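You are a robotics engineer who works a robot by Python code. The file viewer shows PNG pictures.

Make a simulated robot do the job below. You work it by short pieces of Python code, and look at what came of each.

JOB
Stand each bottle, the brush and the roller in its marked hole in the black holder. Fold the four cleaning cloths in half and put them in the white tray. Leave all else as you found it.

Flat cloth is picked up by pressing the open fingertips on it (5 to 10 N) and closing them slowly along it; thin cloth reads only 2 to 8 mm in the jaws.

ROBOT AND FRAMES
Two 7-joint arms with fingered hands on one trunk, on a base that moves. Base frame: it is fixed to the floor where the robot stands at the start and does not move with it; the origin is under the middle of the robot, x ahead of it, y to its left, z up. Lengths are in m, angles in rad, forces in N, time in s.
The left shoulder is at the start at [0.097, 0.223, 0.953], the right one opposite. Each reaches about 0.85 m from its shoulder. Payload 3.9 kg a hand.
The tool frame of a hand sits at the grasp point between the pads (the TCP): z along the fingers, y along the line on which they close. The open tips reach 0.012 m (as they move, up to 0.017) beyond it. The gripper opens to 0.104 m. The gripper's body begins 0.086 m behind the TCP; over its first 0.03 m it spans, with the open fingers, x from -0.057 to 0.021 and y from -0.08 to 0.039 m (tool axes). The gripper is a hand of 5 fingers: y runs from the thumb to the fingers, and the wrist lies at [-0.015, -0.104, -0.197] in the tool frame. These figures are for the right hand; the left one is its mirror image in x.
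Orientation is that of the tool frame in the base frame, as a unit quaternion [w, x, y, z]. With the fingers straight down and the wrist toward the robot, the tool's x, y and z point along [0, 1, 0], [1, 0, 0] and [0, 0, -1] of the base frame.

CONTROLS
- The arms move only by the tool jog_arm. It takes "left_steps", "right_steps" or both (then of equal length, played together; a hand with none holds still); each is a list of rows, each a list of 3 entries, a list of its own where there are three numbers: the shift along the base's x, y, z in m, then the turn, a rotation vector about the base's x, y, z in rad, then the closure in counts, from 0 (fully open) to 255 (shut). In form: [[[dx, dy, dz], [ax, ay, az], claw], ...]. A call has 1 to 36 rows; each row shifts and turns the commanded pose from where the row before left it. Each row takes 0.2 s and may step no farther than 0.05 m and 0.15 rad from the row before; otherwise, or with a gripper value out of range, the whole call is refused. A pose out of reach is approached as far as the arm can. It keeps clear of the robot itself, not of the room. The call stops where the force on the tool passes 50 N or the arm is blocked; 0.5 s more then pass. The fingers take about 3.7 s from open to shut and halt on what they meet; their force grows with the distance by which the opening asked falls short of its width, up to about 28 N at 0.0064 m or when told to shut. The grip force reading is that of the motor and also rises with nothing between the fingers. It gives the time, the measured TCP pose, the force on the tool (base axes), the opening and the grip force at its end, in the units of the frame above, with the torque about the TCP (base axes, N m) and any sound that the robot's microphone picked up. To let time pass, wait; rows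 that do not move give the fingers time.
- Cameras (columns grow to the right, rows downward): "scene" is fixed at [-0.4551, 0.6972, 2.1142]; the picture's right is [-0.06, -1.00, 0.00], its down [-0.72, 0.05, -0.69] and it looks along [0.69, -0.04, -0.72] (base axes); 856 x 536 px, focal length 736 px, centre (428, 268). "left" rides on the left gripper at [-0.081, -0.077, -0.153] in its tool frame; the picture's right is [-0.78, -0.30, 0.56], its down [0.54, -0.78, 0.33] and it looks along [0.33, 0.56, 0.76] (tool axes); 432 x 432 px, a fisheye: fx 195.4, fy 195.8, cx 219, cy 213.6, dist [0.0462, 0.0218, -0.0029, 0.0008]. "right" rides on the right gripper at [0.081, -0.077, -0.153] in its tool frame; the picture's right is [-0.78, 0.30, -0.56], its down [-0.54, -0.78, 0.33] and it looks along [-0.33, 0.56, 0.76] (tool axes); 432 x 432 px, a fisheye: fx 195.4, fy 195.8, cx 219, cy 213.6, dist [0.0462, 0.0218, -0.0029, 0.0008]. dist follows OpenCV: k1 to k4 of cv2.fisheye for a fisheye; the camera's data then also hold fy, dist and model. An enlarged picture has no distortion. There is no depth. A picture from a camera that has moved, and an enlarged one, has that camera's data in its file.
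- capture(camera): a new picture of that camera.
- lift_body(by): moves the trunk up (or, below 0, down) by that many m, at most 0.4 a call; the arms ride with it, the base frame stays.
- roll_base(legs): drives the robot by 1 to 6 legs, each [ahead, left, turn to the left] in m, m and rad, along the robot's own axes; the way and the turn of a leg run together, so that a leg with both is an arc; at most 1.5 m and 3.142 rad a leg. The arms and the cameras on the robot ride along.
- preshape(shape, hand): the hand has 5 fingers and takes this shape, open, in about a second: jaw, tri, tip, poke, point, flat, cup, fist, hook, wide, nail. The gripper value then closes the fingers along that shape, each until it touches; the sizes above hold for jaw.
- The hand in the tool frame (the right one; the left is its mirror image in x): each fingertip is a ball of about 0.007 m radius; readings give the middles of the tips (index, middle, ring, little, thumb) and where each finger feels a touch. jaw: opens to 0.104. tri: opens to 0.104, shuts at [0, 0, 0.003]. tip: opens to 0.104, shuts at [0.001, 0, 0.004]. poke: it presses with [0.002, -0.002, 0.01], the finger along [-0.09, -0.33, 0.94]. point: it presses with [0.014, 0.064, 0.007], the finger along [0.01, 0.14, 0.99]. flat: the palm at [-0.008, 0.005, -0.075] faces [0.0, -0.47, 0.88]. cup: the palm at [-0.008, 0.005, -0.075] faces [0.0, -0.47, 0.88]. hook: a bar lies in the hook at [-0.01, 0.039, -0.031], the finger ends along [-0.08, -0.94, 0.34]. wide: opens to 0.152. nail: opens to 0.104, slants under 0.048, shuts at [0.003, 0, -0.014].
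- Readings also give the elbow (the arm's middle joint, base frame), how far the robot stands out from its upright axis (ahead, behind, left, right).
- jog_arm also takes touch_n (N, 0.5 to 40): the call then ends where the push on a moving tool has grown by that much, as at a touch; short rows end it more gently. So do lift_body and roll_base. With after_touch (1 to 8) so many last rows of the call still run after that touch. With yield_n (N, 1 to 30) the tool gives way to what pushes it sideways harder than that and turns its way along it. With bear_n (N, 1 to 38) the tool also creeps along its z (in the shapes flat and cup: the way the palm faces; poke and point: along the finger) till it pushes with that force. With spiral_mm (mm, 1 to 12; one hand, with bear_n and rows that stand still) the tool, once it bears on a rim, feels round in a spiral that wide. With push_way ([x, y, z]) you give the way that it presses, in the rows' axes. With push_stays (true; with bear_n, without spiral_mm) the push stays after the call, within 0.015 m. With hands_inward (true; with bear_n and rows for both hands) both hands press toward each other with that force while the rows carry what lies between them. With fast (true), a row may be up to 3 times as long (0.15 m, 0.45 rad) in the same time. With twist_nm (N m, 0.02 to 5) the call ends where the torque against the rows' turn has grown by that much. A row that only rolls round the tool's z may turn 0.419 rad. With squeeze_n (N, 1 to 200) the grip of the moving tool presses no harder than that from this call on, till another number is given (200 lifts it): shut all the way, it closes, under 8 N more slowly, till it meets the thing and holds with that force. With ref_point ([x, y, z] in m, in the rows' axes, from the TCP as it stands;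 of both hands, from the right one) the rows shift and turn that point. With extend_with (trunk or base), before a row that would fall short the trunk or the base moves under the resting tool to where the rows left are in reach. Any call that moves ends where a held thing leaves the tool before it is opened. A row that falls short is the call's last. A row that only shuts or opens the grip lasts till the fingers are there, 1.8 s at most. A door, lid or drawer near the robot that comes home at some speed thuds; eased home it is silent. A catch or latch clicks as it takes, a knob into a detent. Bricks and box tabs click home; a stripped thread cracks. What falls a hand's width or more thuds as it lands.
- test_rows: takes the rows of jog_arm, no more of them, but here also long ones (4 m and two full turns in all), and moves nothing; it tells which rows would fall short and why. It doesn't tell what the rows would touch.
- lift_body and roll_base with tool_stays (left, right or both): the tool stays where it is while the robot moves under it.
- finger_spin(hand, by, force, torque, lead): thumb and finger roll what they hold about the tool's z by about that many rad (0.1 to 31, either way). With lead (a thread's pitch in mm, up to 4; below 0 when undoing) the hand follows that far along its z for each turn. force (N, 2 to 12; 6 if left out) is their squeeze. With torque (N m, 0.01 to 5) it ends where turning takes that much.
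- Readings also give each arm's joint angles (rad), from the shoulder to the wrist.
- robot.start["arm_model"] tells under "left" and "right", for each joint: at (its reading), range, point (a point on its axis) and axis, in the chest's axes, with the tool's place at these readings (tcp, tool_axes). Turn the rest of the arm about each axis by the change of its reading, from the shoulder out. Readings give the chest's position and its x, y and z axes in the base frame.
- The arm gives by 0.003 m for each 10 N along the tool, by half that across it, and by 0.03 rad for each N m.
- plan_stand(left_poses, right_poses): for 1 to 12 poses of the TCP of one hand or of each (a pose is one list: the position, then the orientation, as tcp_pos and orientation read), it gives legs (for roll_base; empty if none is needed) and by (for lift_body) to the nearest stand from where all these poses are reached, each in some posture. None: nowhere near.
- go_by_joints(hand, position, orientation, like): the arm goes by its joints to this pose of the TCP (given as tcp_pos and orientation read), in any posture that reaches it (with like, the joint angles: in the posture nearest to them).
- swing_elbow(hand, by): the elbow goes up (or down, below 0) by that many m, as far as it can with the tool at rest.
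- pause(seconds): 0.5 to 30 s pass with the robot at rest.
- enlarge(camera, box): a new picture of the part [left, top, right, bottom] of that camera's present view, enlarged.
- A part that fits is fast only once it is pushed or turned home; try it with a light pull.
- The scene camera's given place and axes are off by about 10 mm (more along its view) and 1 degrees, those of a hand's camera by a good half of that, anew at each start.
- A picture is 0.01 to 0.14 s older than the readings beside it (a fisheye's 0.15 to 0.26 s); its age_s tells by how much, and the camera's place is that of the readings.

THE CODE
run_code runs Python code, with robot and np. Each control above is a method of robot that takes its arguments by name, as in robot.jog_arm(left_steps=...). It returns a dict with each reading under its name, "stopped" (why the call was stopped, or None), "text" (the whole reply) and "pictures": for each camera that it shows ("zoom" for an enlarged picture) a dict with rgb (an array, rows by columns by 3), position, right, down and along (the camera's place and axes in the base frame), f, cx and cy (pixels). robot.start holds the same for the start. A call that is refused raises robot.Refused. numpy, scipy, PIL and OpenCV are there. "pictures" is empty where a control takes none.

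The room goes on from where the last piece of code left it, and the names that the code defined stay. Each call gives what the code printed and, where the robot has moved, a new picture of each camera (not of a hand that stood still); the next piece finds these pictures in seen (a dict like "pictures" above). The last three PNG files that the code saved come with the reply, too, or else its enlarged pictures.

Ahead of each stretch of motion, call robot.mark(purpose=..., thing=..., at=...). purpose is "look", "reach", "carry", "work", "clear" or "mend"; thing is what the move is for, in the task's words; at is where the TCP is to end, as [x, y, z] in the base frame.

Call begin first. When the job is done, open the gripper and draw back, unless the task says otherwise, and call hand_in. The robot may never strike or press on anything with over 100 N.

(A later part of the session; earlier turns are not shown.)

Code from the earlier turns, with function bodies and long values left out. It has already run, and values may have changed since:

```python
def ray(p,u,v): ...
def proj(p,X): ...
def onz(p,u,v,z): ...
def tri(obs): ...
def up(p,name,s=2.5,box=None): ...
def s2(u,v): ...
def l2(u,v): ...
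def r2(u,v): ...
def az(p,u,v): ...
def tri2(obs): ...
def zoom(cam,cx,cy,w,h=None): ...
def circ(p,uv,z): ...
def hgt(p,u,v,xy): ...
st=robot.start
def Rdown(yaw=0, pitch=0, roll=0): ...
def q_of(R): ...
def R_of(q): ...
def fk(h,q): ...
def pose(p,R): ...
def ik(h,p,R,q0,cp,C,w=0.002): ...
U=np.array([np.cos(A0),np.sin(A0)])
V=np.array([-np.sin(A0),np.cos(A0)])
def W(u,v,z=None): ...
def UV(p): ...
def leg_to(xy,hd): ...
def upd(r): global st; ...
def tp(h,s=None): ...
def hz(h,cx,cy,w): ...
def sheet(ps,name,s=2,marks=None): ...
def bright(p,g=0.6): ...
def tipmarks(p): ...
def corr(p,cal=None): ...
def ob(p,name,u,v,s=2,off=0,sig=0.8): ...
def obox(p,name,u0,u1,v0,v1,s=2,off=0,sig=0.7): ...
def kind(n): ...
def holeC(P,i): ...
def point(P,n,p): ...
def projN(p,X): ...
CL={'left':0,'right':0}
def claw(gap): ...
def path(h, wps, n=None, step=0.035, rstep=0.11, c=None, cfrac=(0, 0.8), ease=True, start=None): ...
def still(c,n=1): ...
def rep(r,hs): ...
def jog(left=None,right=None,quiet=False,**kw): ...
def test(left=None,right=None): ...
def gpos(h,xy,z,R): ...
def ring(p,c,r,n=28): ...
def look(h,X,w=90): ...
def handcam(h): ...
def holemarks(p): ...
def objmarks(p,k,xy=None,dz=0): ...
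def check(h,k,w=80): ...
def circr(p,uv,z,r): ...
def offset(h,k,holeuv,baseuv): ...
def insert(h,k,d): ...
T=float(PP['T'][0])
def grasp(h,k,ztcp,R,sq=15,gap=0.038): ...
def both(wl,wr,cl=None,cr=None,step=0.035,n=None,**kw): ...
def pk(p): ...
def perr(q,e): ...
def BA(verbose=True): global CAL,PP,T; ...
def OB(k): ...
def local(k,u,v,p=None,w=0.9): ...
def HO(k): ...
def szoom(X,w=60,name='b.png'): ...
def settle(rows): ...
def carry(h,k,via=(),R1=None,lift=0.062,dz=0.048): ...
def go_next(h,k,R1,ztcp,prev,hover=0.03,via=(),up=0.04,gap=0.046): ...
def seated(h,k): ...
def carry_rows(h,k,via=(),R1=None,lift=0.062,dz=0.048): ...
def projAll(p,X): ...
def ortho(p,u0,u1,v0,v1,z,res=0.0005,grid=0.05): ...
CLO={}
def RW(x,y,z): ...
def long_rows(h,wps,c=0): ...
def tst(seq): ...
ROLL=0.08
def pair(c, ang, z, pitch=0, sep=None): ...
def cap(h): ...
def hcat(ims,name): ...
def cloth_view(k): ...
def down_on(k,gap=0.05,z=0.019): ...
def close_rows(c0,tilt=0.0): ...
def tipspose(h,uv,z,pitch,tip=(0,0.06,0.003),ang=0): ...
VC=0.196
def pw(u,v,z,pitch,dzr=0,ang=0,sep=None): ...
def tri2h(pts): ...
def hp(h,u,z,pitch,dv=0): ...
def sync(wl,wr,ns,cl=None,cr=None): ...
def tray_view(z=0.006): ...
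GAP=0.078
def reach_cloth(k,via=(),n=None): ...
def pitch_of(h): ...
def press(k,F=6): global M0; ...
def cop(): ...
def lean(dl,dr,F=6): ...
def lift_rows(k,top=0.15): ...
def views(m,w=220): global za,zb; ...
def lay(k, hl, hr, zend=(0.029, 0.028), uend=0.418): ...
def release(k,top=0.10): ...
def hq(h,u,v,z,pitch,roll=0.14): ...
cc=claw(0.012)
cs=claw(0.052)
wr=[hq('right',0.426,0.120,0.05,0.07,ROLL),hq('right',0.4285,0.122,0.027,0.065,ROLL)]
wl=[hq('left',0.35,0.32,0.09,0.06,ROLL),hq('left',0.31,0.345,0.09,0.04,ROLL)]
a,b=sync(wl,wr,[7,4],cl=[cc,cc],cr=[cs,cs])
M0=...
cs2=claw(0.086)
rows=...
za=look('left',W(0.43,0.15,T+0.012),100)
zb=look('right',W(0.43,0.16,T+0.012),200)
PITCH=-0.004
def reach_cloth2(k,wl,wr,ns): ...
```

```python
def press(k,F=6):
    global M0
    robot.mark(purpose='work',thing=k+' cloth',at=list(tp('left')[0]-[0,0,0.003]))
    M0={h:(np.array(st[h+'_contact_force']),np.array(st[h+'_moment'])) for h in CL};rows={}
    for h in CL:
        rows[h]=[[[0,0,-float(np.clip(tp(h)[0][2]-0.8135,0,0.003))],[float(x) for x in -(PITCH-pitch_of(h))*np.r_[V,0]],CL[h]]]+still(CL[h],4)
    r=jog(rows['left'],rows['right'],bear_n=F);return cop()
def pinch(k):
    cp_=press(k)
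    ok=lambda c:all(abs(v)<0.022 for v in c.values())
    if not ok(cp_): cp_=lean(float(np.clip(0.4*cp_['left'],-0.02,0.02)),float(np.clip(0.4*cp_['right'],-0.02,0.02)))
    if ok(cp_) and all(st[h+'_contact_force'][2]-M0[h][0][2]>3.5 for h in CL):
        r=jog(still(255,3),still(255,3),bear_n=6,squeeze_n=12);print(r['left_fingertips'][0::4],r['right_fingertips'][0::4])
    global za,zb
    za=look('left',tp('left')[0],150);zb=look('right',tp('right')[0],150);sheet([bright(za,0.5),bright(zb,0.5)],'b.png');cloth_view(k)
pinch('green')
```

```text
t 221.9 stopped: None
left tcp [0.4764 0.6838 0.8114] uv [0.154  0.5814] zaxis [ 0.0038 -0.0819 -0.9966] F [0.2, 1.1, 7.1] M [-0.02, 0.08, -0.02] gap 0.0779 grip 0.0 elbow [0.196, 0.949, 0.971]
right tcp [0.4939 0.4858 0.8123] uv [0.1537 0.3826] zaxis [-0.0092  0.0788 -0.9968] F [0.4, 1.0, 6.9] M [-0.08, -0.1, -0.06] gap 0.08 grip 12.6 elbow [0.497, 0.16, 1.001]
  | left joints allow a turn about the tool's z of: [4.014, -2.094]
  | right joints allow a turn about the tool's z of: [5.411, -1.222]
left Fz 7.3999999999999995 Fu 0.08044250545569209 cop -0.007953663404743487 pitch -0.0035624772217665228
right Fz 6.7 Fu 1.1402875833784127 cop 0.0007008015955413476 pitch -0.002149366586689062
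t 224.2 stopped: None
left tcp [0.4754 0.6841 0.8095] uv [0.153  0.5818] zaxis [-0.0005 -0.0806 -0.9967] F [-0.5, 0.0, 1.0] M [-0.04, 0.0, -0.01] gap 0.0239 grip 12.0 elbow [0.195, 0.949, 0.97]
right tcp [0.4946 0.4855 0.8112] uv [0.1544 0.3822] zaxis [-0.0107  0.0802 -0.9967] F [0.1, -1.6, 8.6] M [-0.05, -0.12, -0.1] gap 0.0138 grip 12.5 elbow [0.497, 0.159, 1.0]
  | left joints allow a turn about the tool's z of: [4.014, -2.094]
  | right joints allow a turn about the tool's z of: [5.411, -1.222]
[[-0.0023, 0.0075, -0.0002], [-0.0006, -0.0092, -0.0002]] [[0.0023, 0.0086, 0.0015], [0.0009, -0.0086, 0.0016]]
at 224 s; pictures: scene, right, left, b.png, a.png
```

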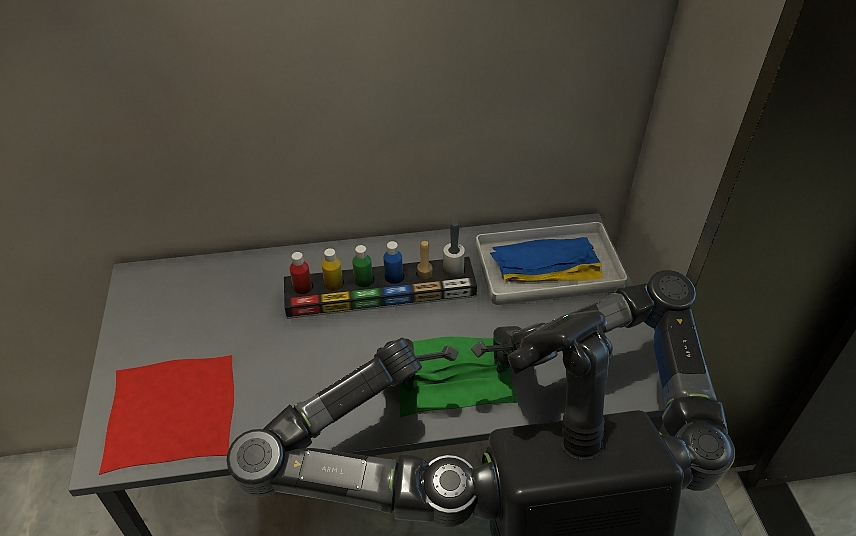

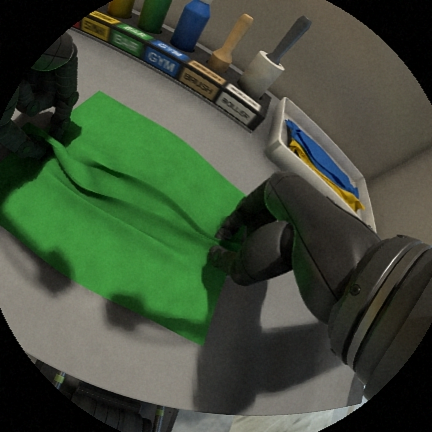

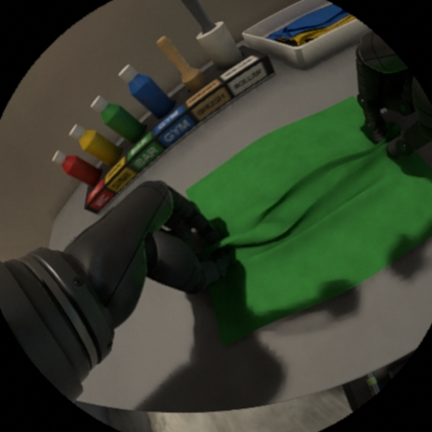

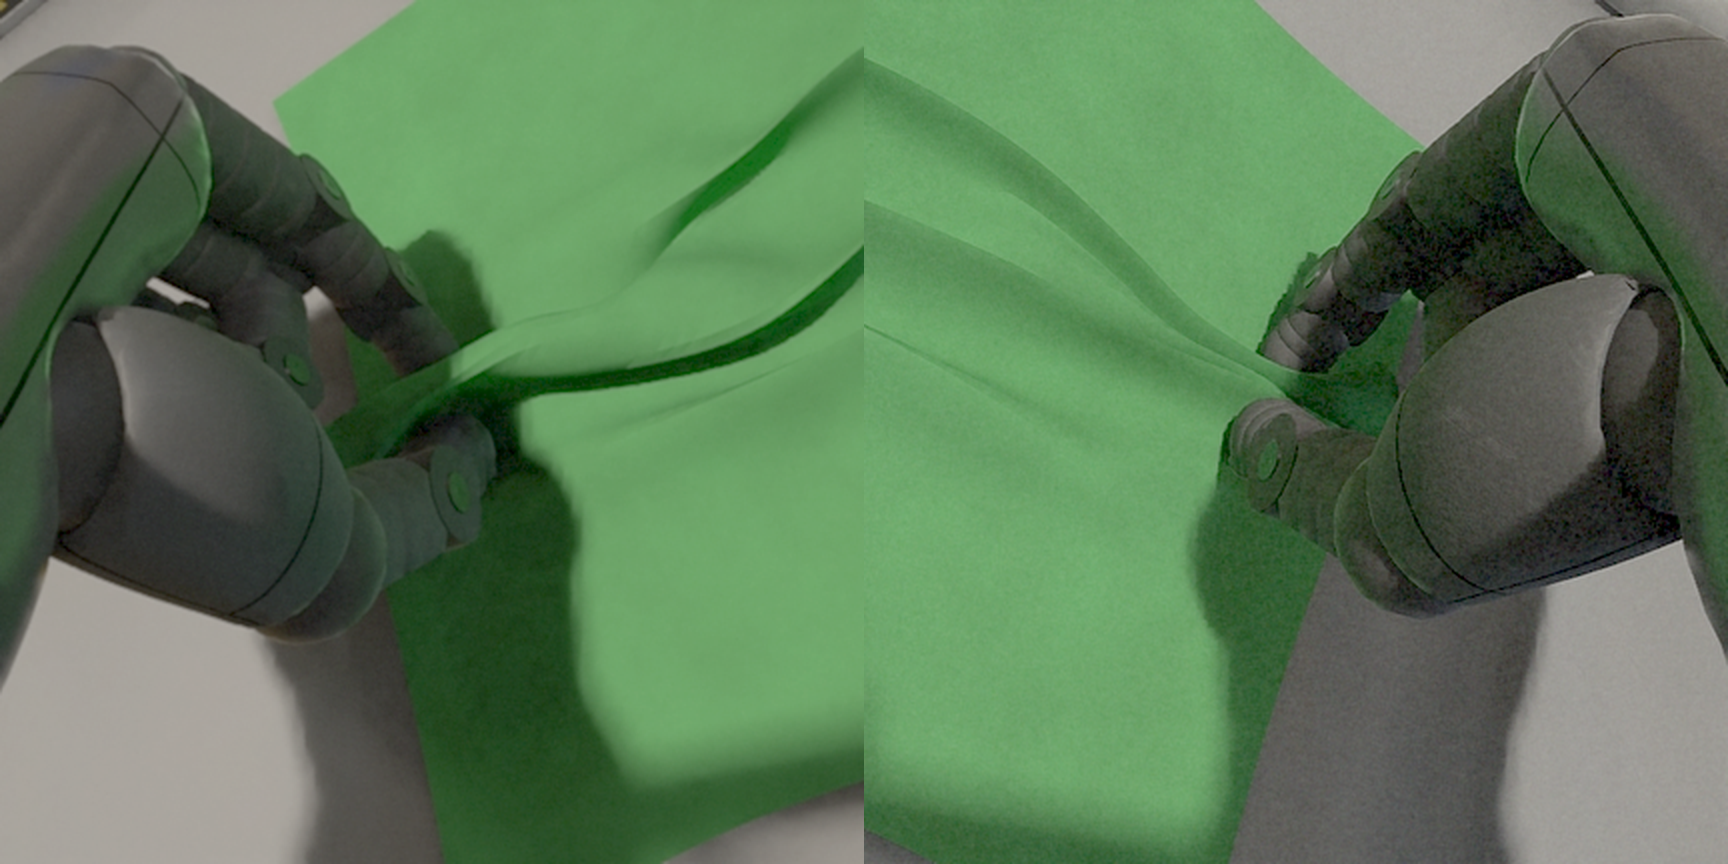

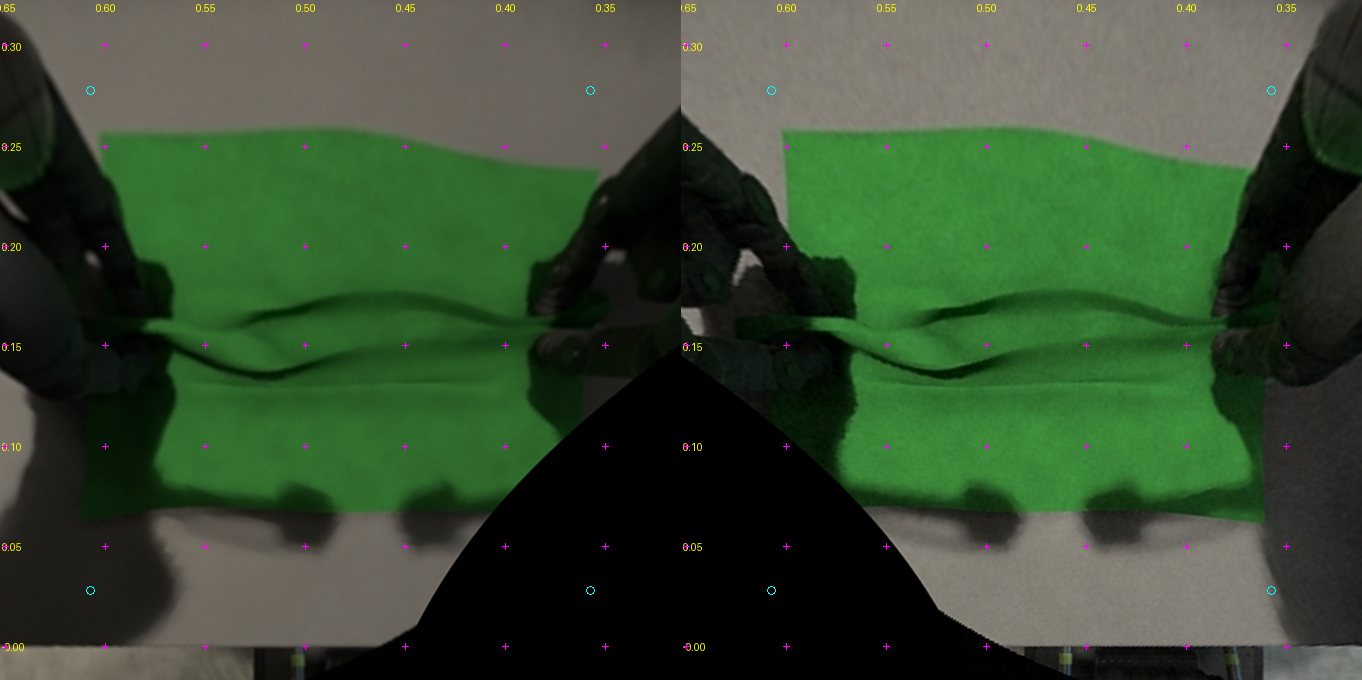

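```python
print(CLO)
print(UV(tp('left')[0]) if isinstance(tp('left'),tuple) else tp('left'))
```

```text
{'blue': (array([0.1545, 0.183 ]), -0.03), 'green': (array([0.153 , 0.4828]), 0.0), 'yellow': (array([0.2025, 0.782 ]), 0.042), 'red': (array([0.1481, 1.0835]), np.float64(0.018502353310001697))}
[0.153  0.5818 0.8095]
at 224 s; pictures: none, as the robot has not moved
```

```python
szoom(W(0.44,0.2,T+0.02),150,'c.png')
szoom(W(0.2,0.48,T+0.02),260,'b.png')
tray_view(0.015)
print(st['robot x, y, heading'], UV(np.r_[st['robot x, y, heading'][:2],0]))
```

```text
[0.0535, 0.3988, 0.09] [-0.2927  0.3353  0.    ]
at 224 s; pictures: c.png, b.png, a.png
```

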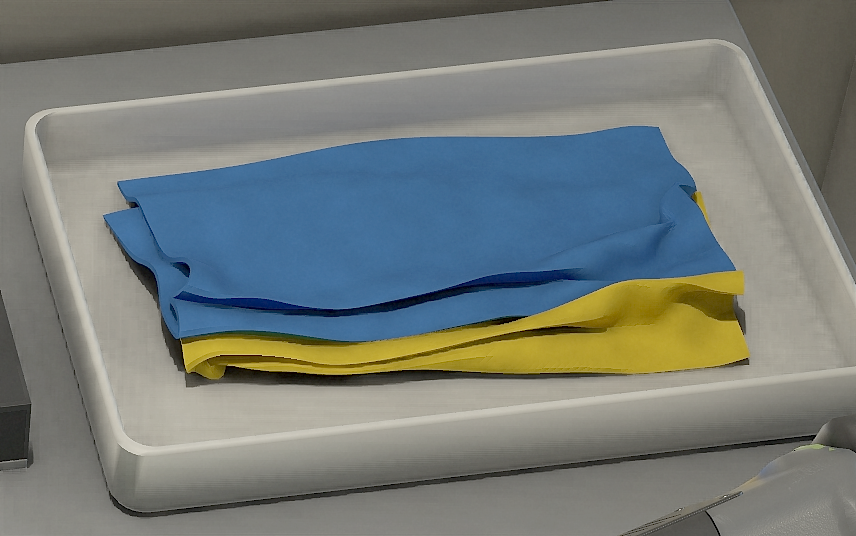

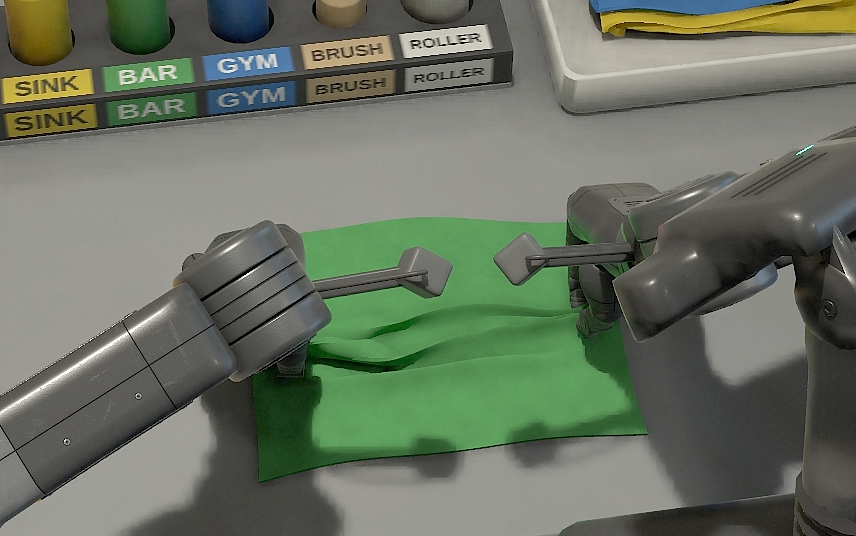

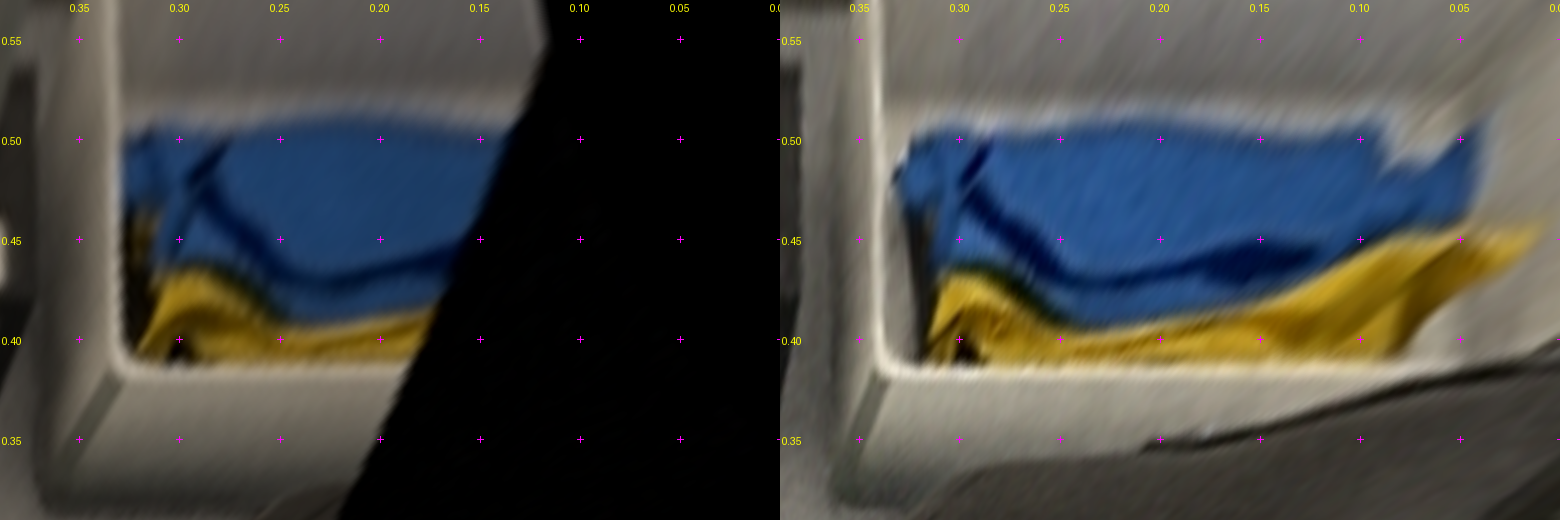

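```python
wl,wr=lift_rows('green')
for (u,v,z,p) in [(0.21,0.35,0.158,0.05),(0.32,0.215,0.17,0.16)]:
    l,r_=pw(u,v,z,p);wl.append(l);wr.append(r_)
for (u,z,p) in [(0.45,0.163,0.31),(0.512,0.128,0.38)]:
    wl.append(hp('left',u,z,p));wr.append(hp('right',u,z,p))
a,b=sync(wl,wr,[3,4,3,6,6,6,5])
print(len(a),max(np.linalg.norm(x[0]) for x in a+b))
pl=tp('left')[0]+np.cumsum([x[0] for x in a],0);pq=tp('right')[0]+np.cumsum([x[0] for x in b],0)
for x,y in zip(pl[::3],pq[::3]): print(UV(x)-[0,0,T],UV(y)-[0,0,T],np.linalg.norm(x-y).round(4))
robot.mark(purpose='carry',thing='green cloth',at=list(wl[-1][0]))
if test(a,b):
    jog(a+still(255,3),b+still(255,3));views((tp('left')[0]+tp('right')[0])/2-[0,0,0.06],230)
```

```text
33 0.033865791165234464
[0.153  0.5818 0.0125] [0.1544 0.3822 0.0142] 0.1995
[0.153  0.5818 0.0306] [0.1544 0.3822 0.0323] 0.1995
[0.153  0.5818 0.0704] [0.1544 0.3822 0.0721] 0.1995
[0.165  0.5818 0.1204] [0.1664 0.3822 0.1221] 0.1995
[0.1833 0.5321 0.1441] [0.1841 0.3323 0.1448] 0.1997
[0.21  0.45  0.158] [0.21  0.25  0.158] 0.2
[0.2576 0.3691 0.1663] [0.2575 0.1691 0.1662] 0.2
[0.32  0.315 0.17 ] [0.32  0.115 0.17 ] 0.2
[0.3889 0.3034 0.168 ] [0.3889 0.1034 0.168 ] 0.2
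[0.45  0.296 0.163] [0.45  0.096 0.163] 0.2
[0.4918 0.2943 0.1463] [0.4918 0.0943 0.1463] 0.2
t 232.6 stopped: None
left tcp [0.8582 0.4314 0.9276] uv [0.5117 0.2958] zaxis [ 0.3737 -0.0462 -0.9264] F [-0.2, 0.0, -0.3] M [0.0, -0.03, 0.0] gap 0.0052 grip 11.7 elbow [0.452, 0.64, 1.025]
right tcp [0.8751 0.2328 0.9241] uv [0.5108 0.0965] zaxis [ 0.3538  0.1128 -0.9285] F [-0.5, 0.2, 0.3] M [-0.02, 0.01, -0.05] gap 0.0075 grip 12.1 elbow [0.462, 0.03, 0.984]
  | left joints allow a turn about the tool's z of: [0.873, -0.524]
  | right joints allow a turn about the tool's z of: [1.396, -0.175]
at 234 s; pictures: scene, right, left, b.png, c.png
```

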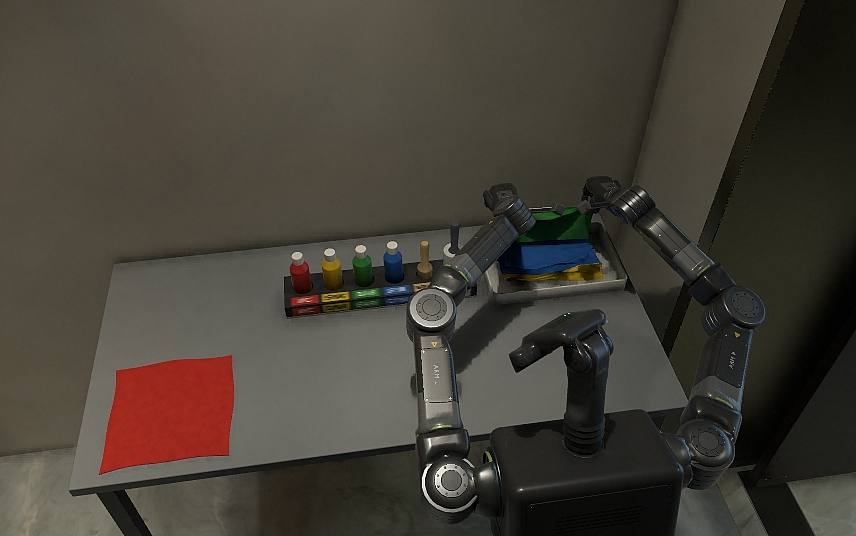

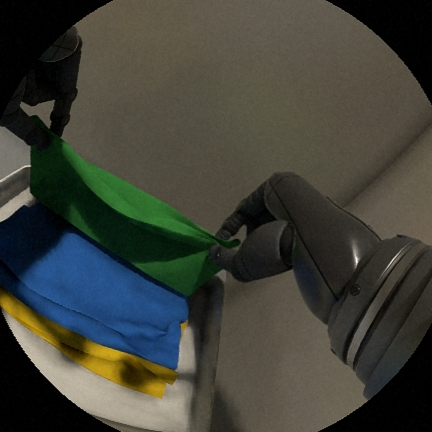

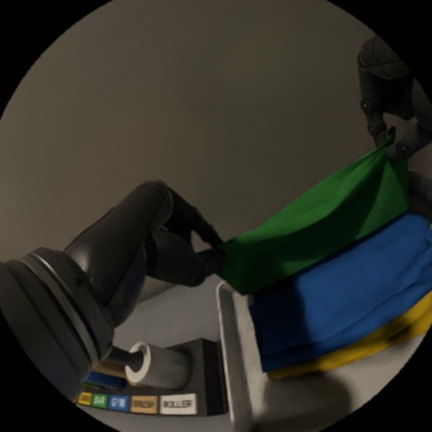

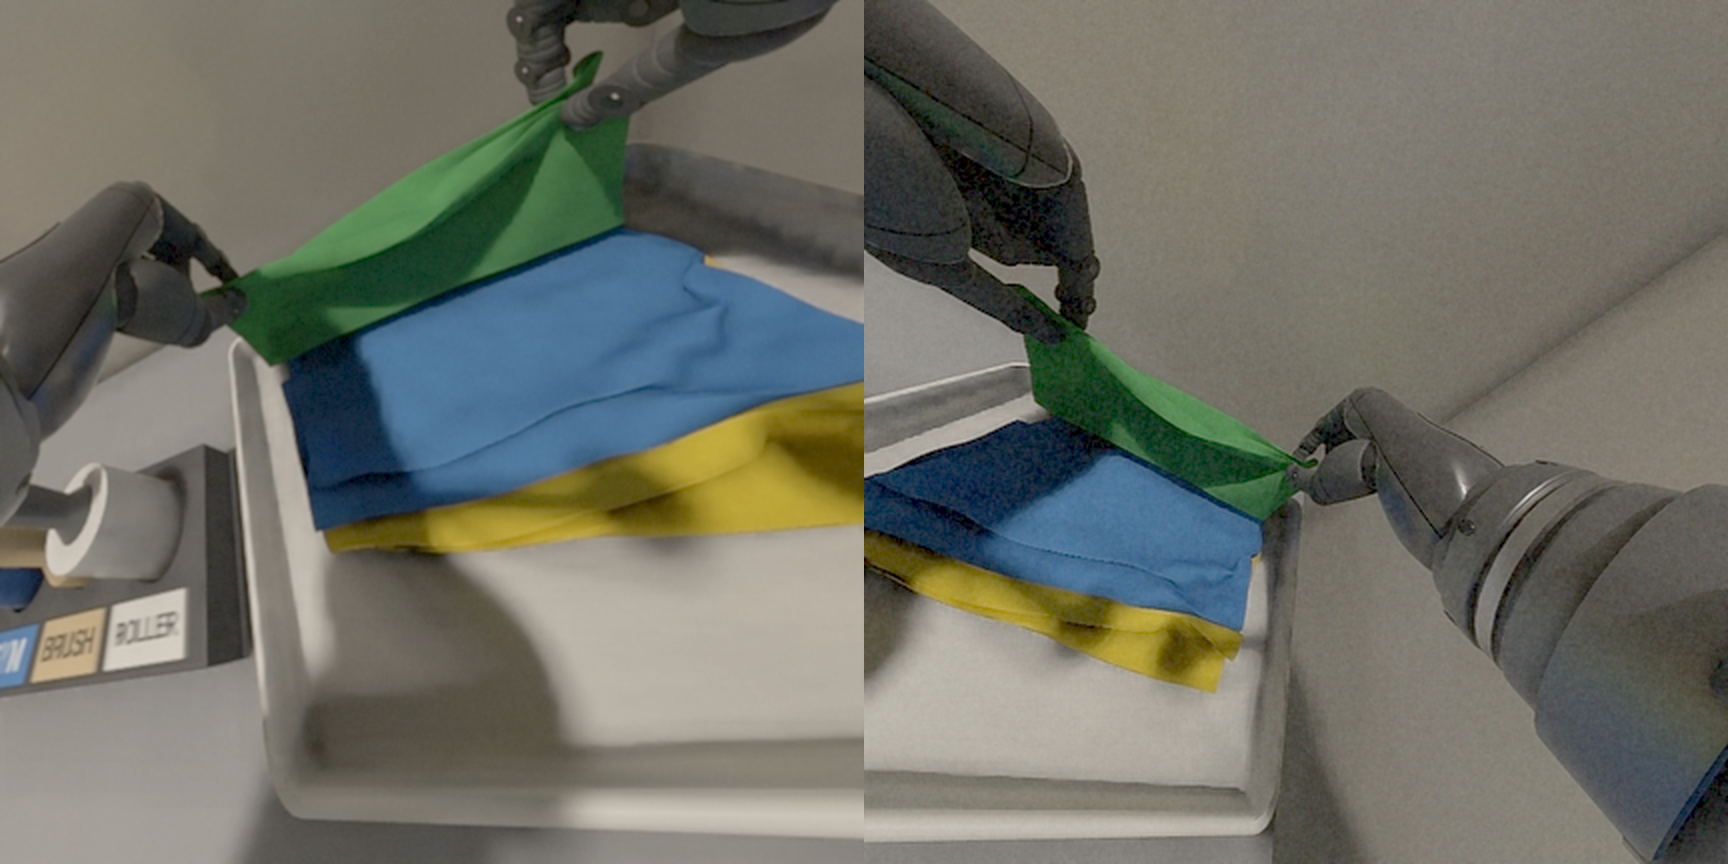

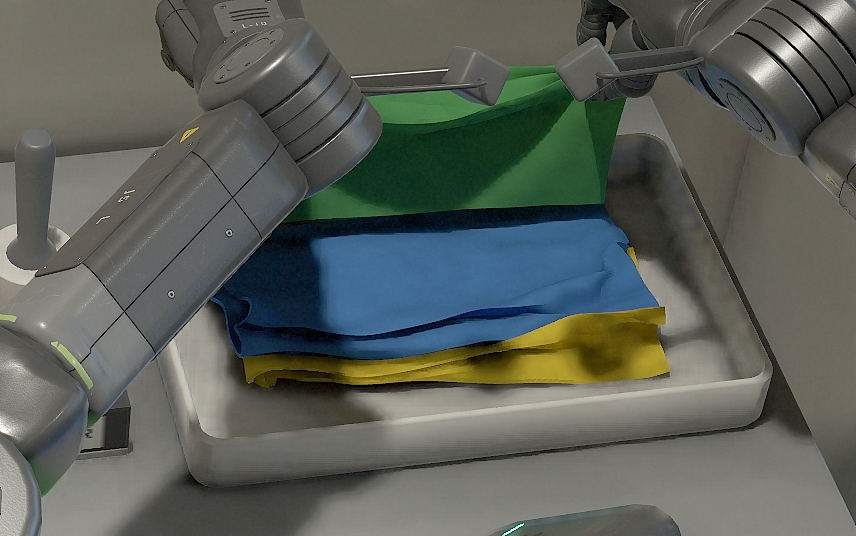

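```python
tri2h([('green LL',(275,365),(1033,401)),('green LR',(623,226),(1263,522)),('green TR',(600,52),(1317,465)),('green TL',(203,294),(1016,285)),('blue far L',(283,381),(1022,421)),('blue R notch',(704,253),(1260,552))])
szoom(W(0.51,0.08,T+0.04),70,'c.png')
za=look('left',W(0.505,0.07,T+0.03),80);zb=look('right',W(0.505,0.32,T+0.03),80);sheet([bright(za,0.5),bright(zb,0.5)],'a.png')
```

```text
green LL [0.5044 0.3156 0.0404] [0.0022, 0.0022]
green LR [0.5026 0.076  0.0215] [0.002, 0.002]
green TR [0.5178 0.0784 0.1319] [0.0015, 0.0015]
green TL [0.4991 0.3046 0.1459] [0.0004, 0.0004]
blue far L [0.5032 0.3244 0.0107] [0.0, 0.0]
blue R notch [0.4716 0.07   0.0205] [0.0011, 0.0011]
at 235 s; pictures: c.png, a.png
```

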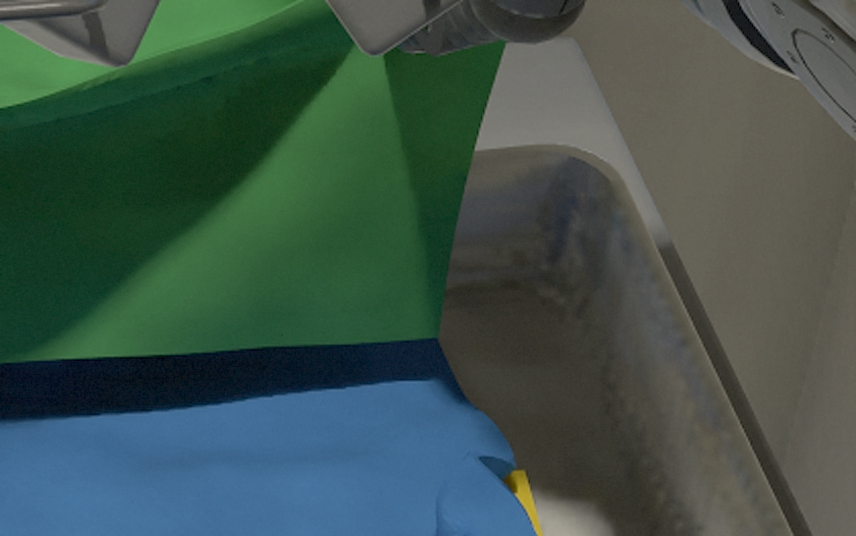

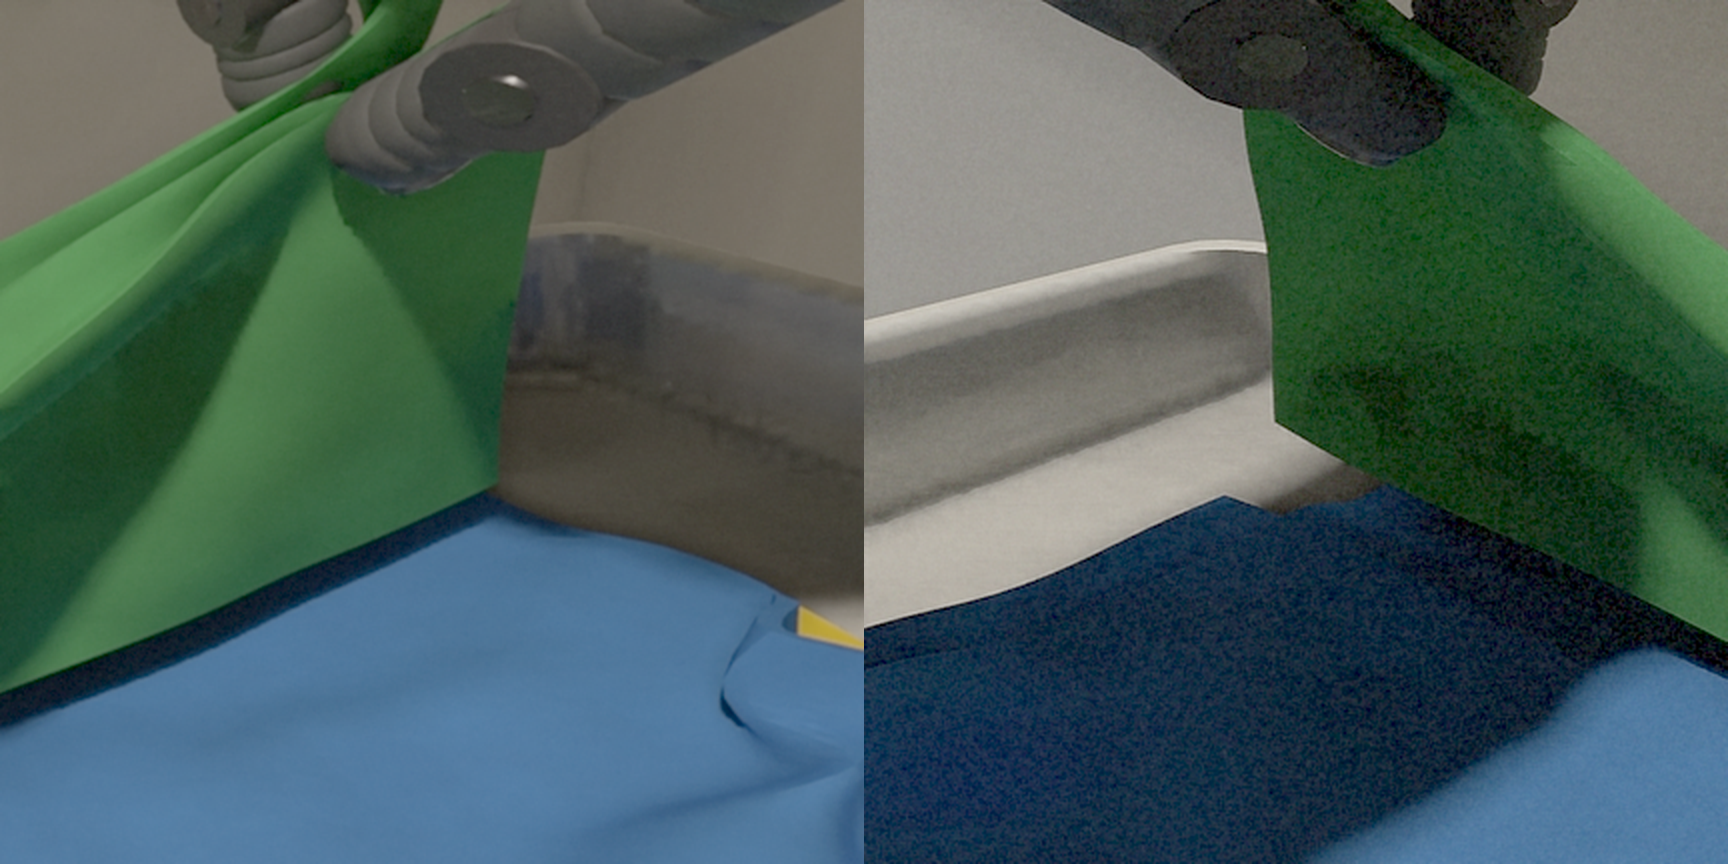

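```python
lay('green',0.106,0.113,zend=(0.039,0.039),uend=0.426)
```

```text
t 238.2 stopped: None
left tcp [0.7724 0.4244 0.8377] uv [0.4256 0.2965] zaxis [ 0.0612 -0.0693 -0.9957] F [-0.2, 0.0, 0.1] M [0.0, -0.04, 0.02] gap 0.0051 grip 11.9 elbow [0.453, 0.672, 1.004]
right tcp [0.7902 0.2252 0.8377] uv [0.4255 0.0966] zaxis [ 0.0472  0.084  -0.9953] F [-0.4, 0.2, 0.4] M [-0.01, -0.06, -0.05] gap 0.007 grip 12.0 elbow [0.444, -0.001, 0.965]
  | left joints allow a turn about the tool's z of: [1.396, -0.873]
  | right joints allow a turn about the tool's z of: [1.745, -0.349]
at 238 s; pictures: scene, right, left, b.png, c.png, a.png
```

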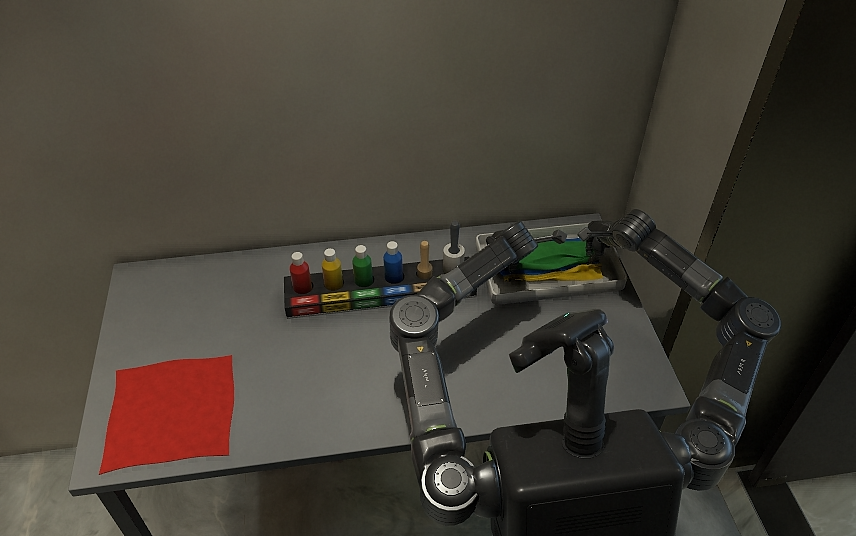

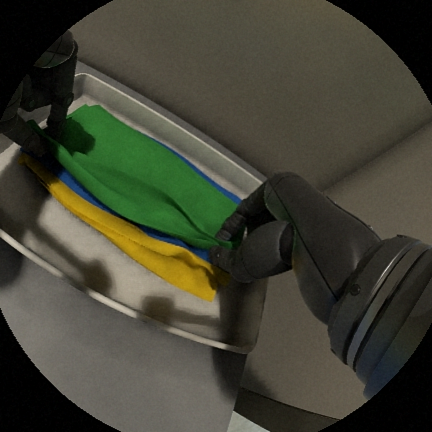

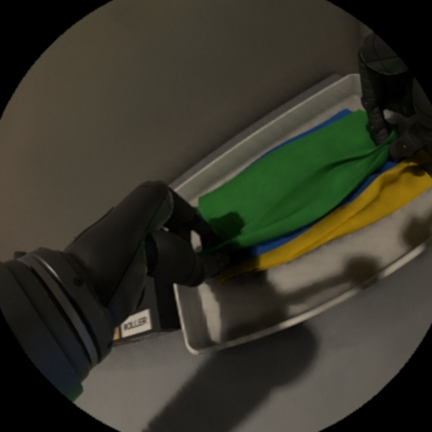

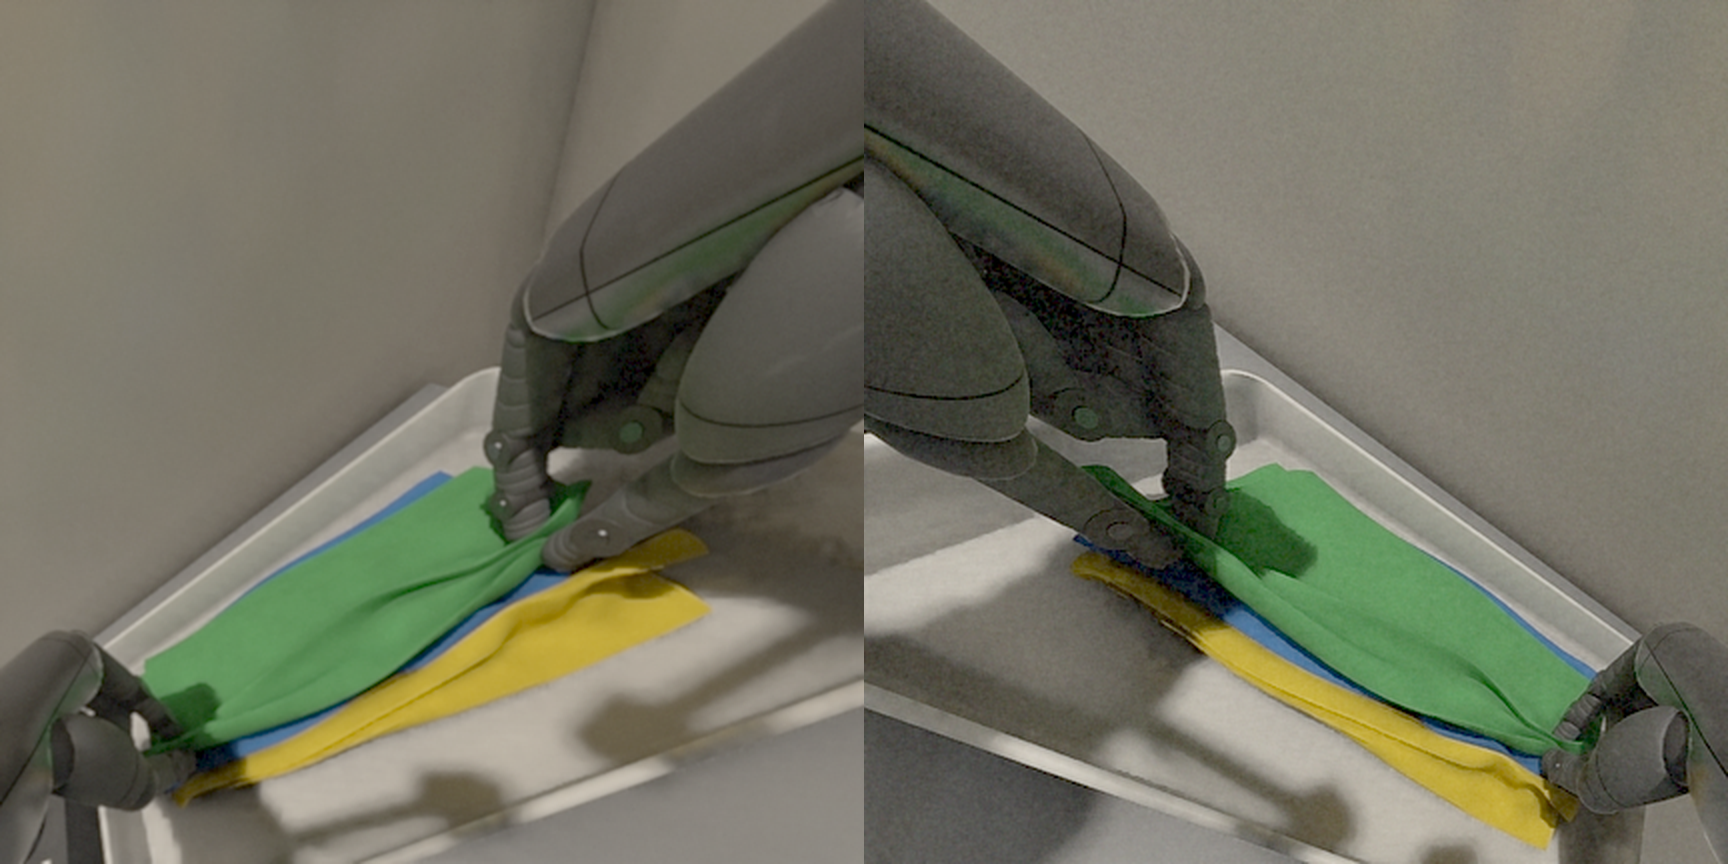

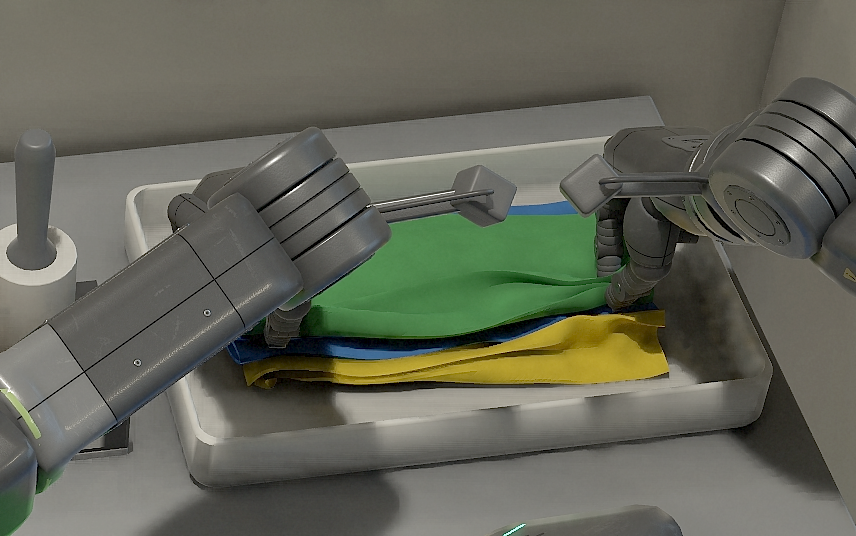

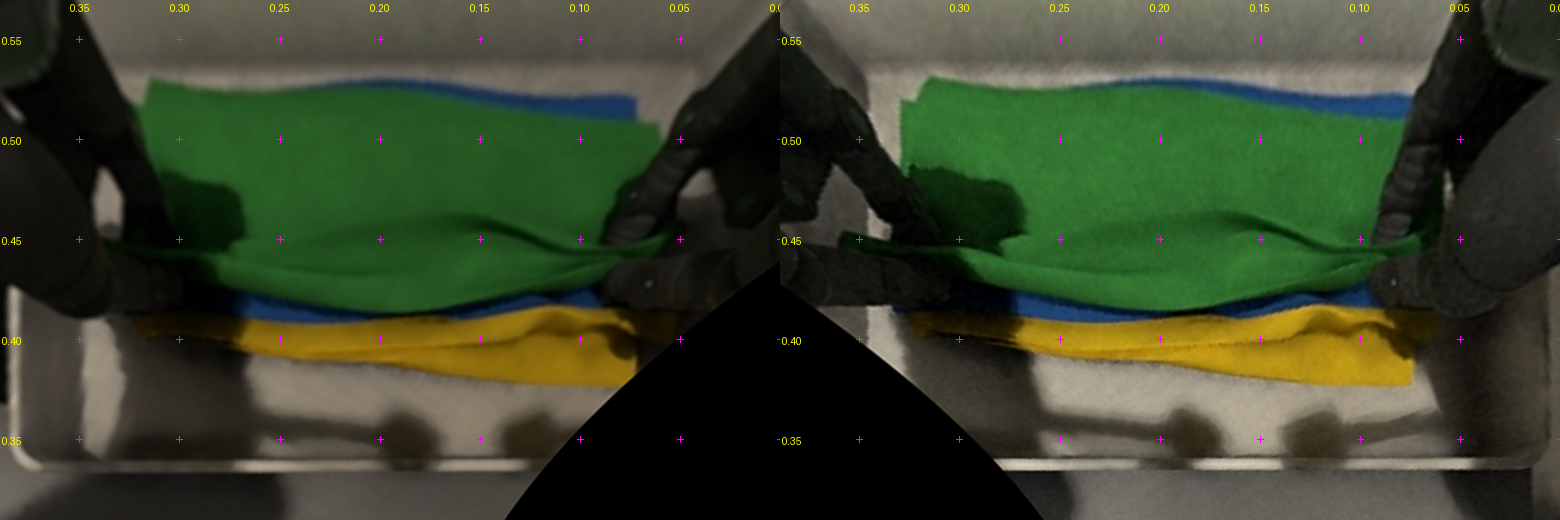

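```python
def release(k,top=0.11,sw=(0.016,0.032,0.048),dz=(0.003,0.013)):
    co=claw(0.024);ws=[]
    for h in ('left','right'):
        q=UV(tp(h)[0]);u,z=q[0],q[2]-T
        ws.append([hp(h,u-sw[0],z+dz[0],0.03),hp(h,u-sw[1],z+dz[1],0.01),hp(h,u-sw[2],top,0.0)])
    robot.mark(purpose='clear',thing=k+' cloth',at=list(ws[0][-1][0]))
    a,b=sync(ws[0],ws[1],[3,3,4],cl=[co]*3,cr=[co]*3)
    for r in a+b: r[2]=co
    if test(a,b):
        jog(still(co,1),still(co,1),quiet=True)
        jog(a+still(co,2),b+still(co,2));views(W(0.45,VC,T+0.02),200);tray_view(0.02)
release('green')
```

```text
t 242.2 stopped: None
left tcp [0.7249 0.4189 0.9089] uv [0.3778 0.2953] zaxis [ 0.0011 -0.0877 -0.9961] F [-0.1, -0.1, -0.2] M [0.03, -0.01, 0.0] gap 0.0233 grip 0.1 elbow [0.443, 0.684, 1.043]
right tcp [0.7432 0.2198 0.9087] uv [0.3782 0.0954] zaxis [-0.0081  0.0859 -0.9963] F [-0.4, 0.4, 0.2] M [-0.05, -0.03, -0.06] gap 0.0235 grip 0.2 elbow [0.432, -0.013, 0.996]
  | left joints allow a turn about the tool's z of: [1.571, -1.047]
  | right joints allow a turn about the tool's z of: [1.92, -0.349]
at 242 s; pictures: scene, right, left, b.png, c.png, a.png
```

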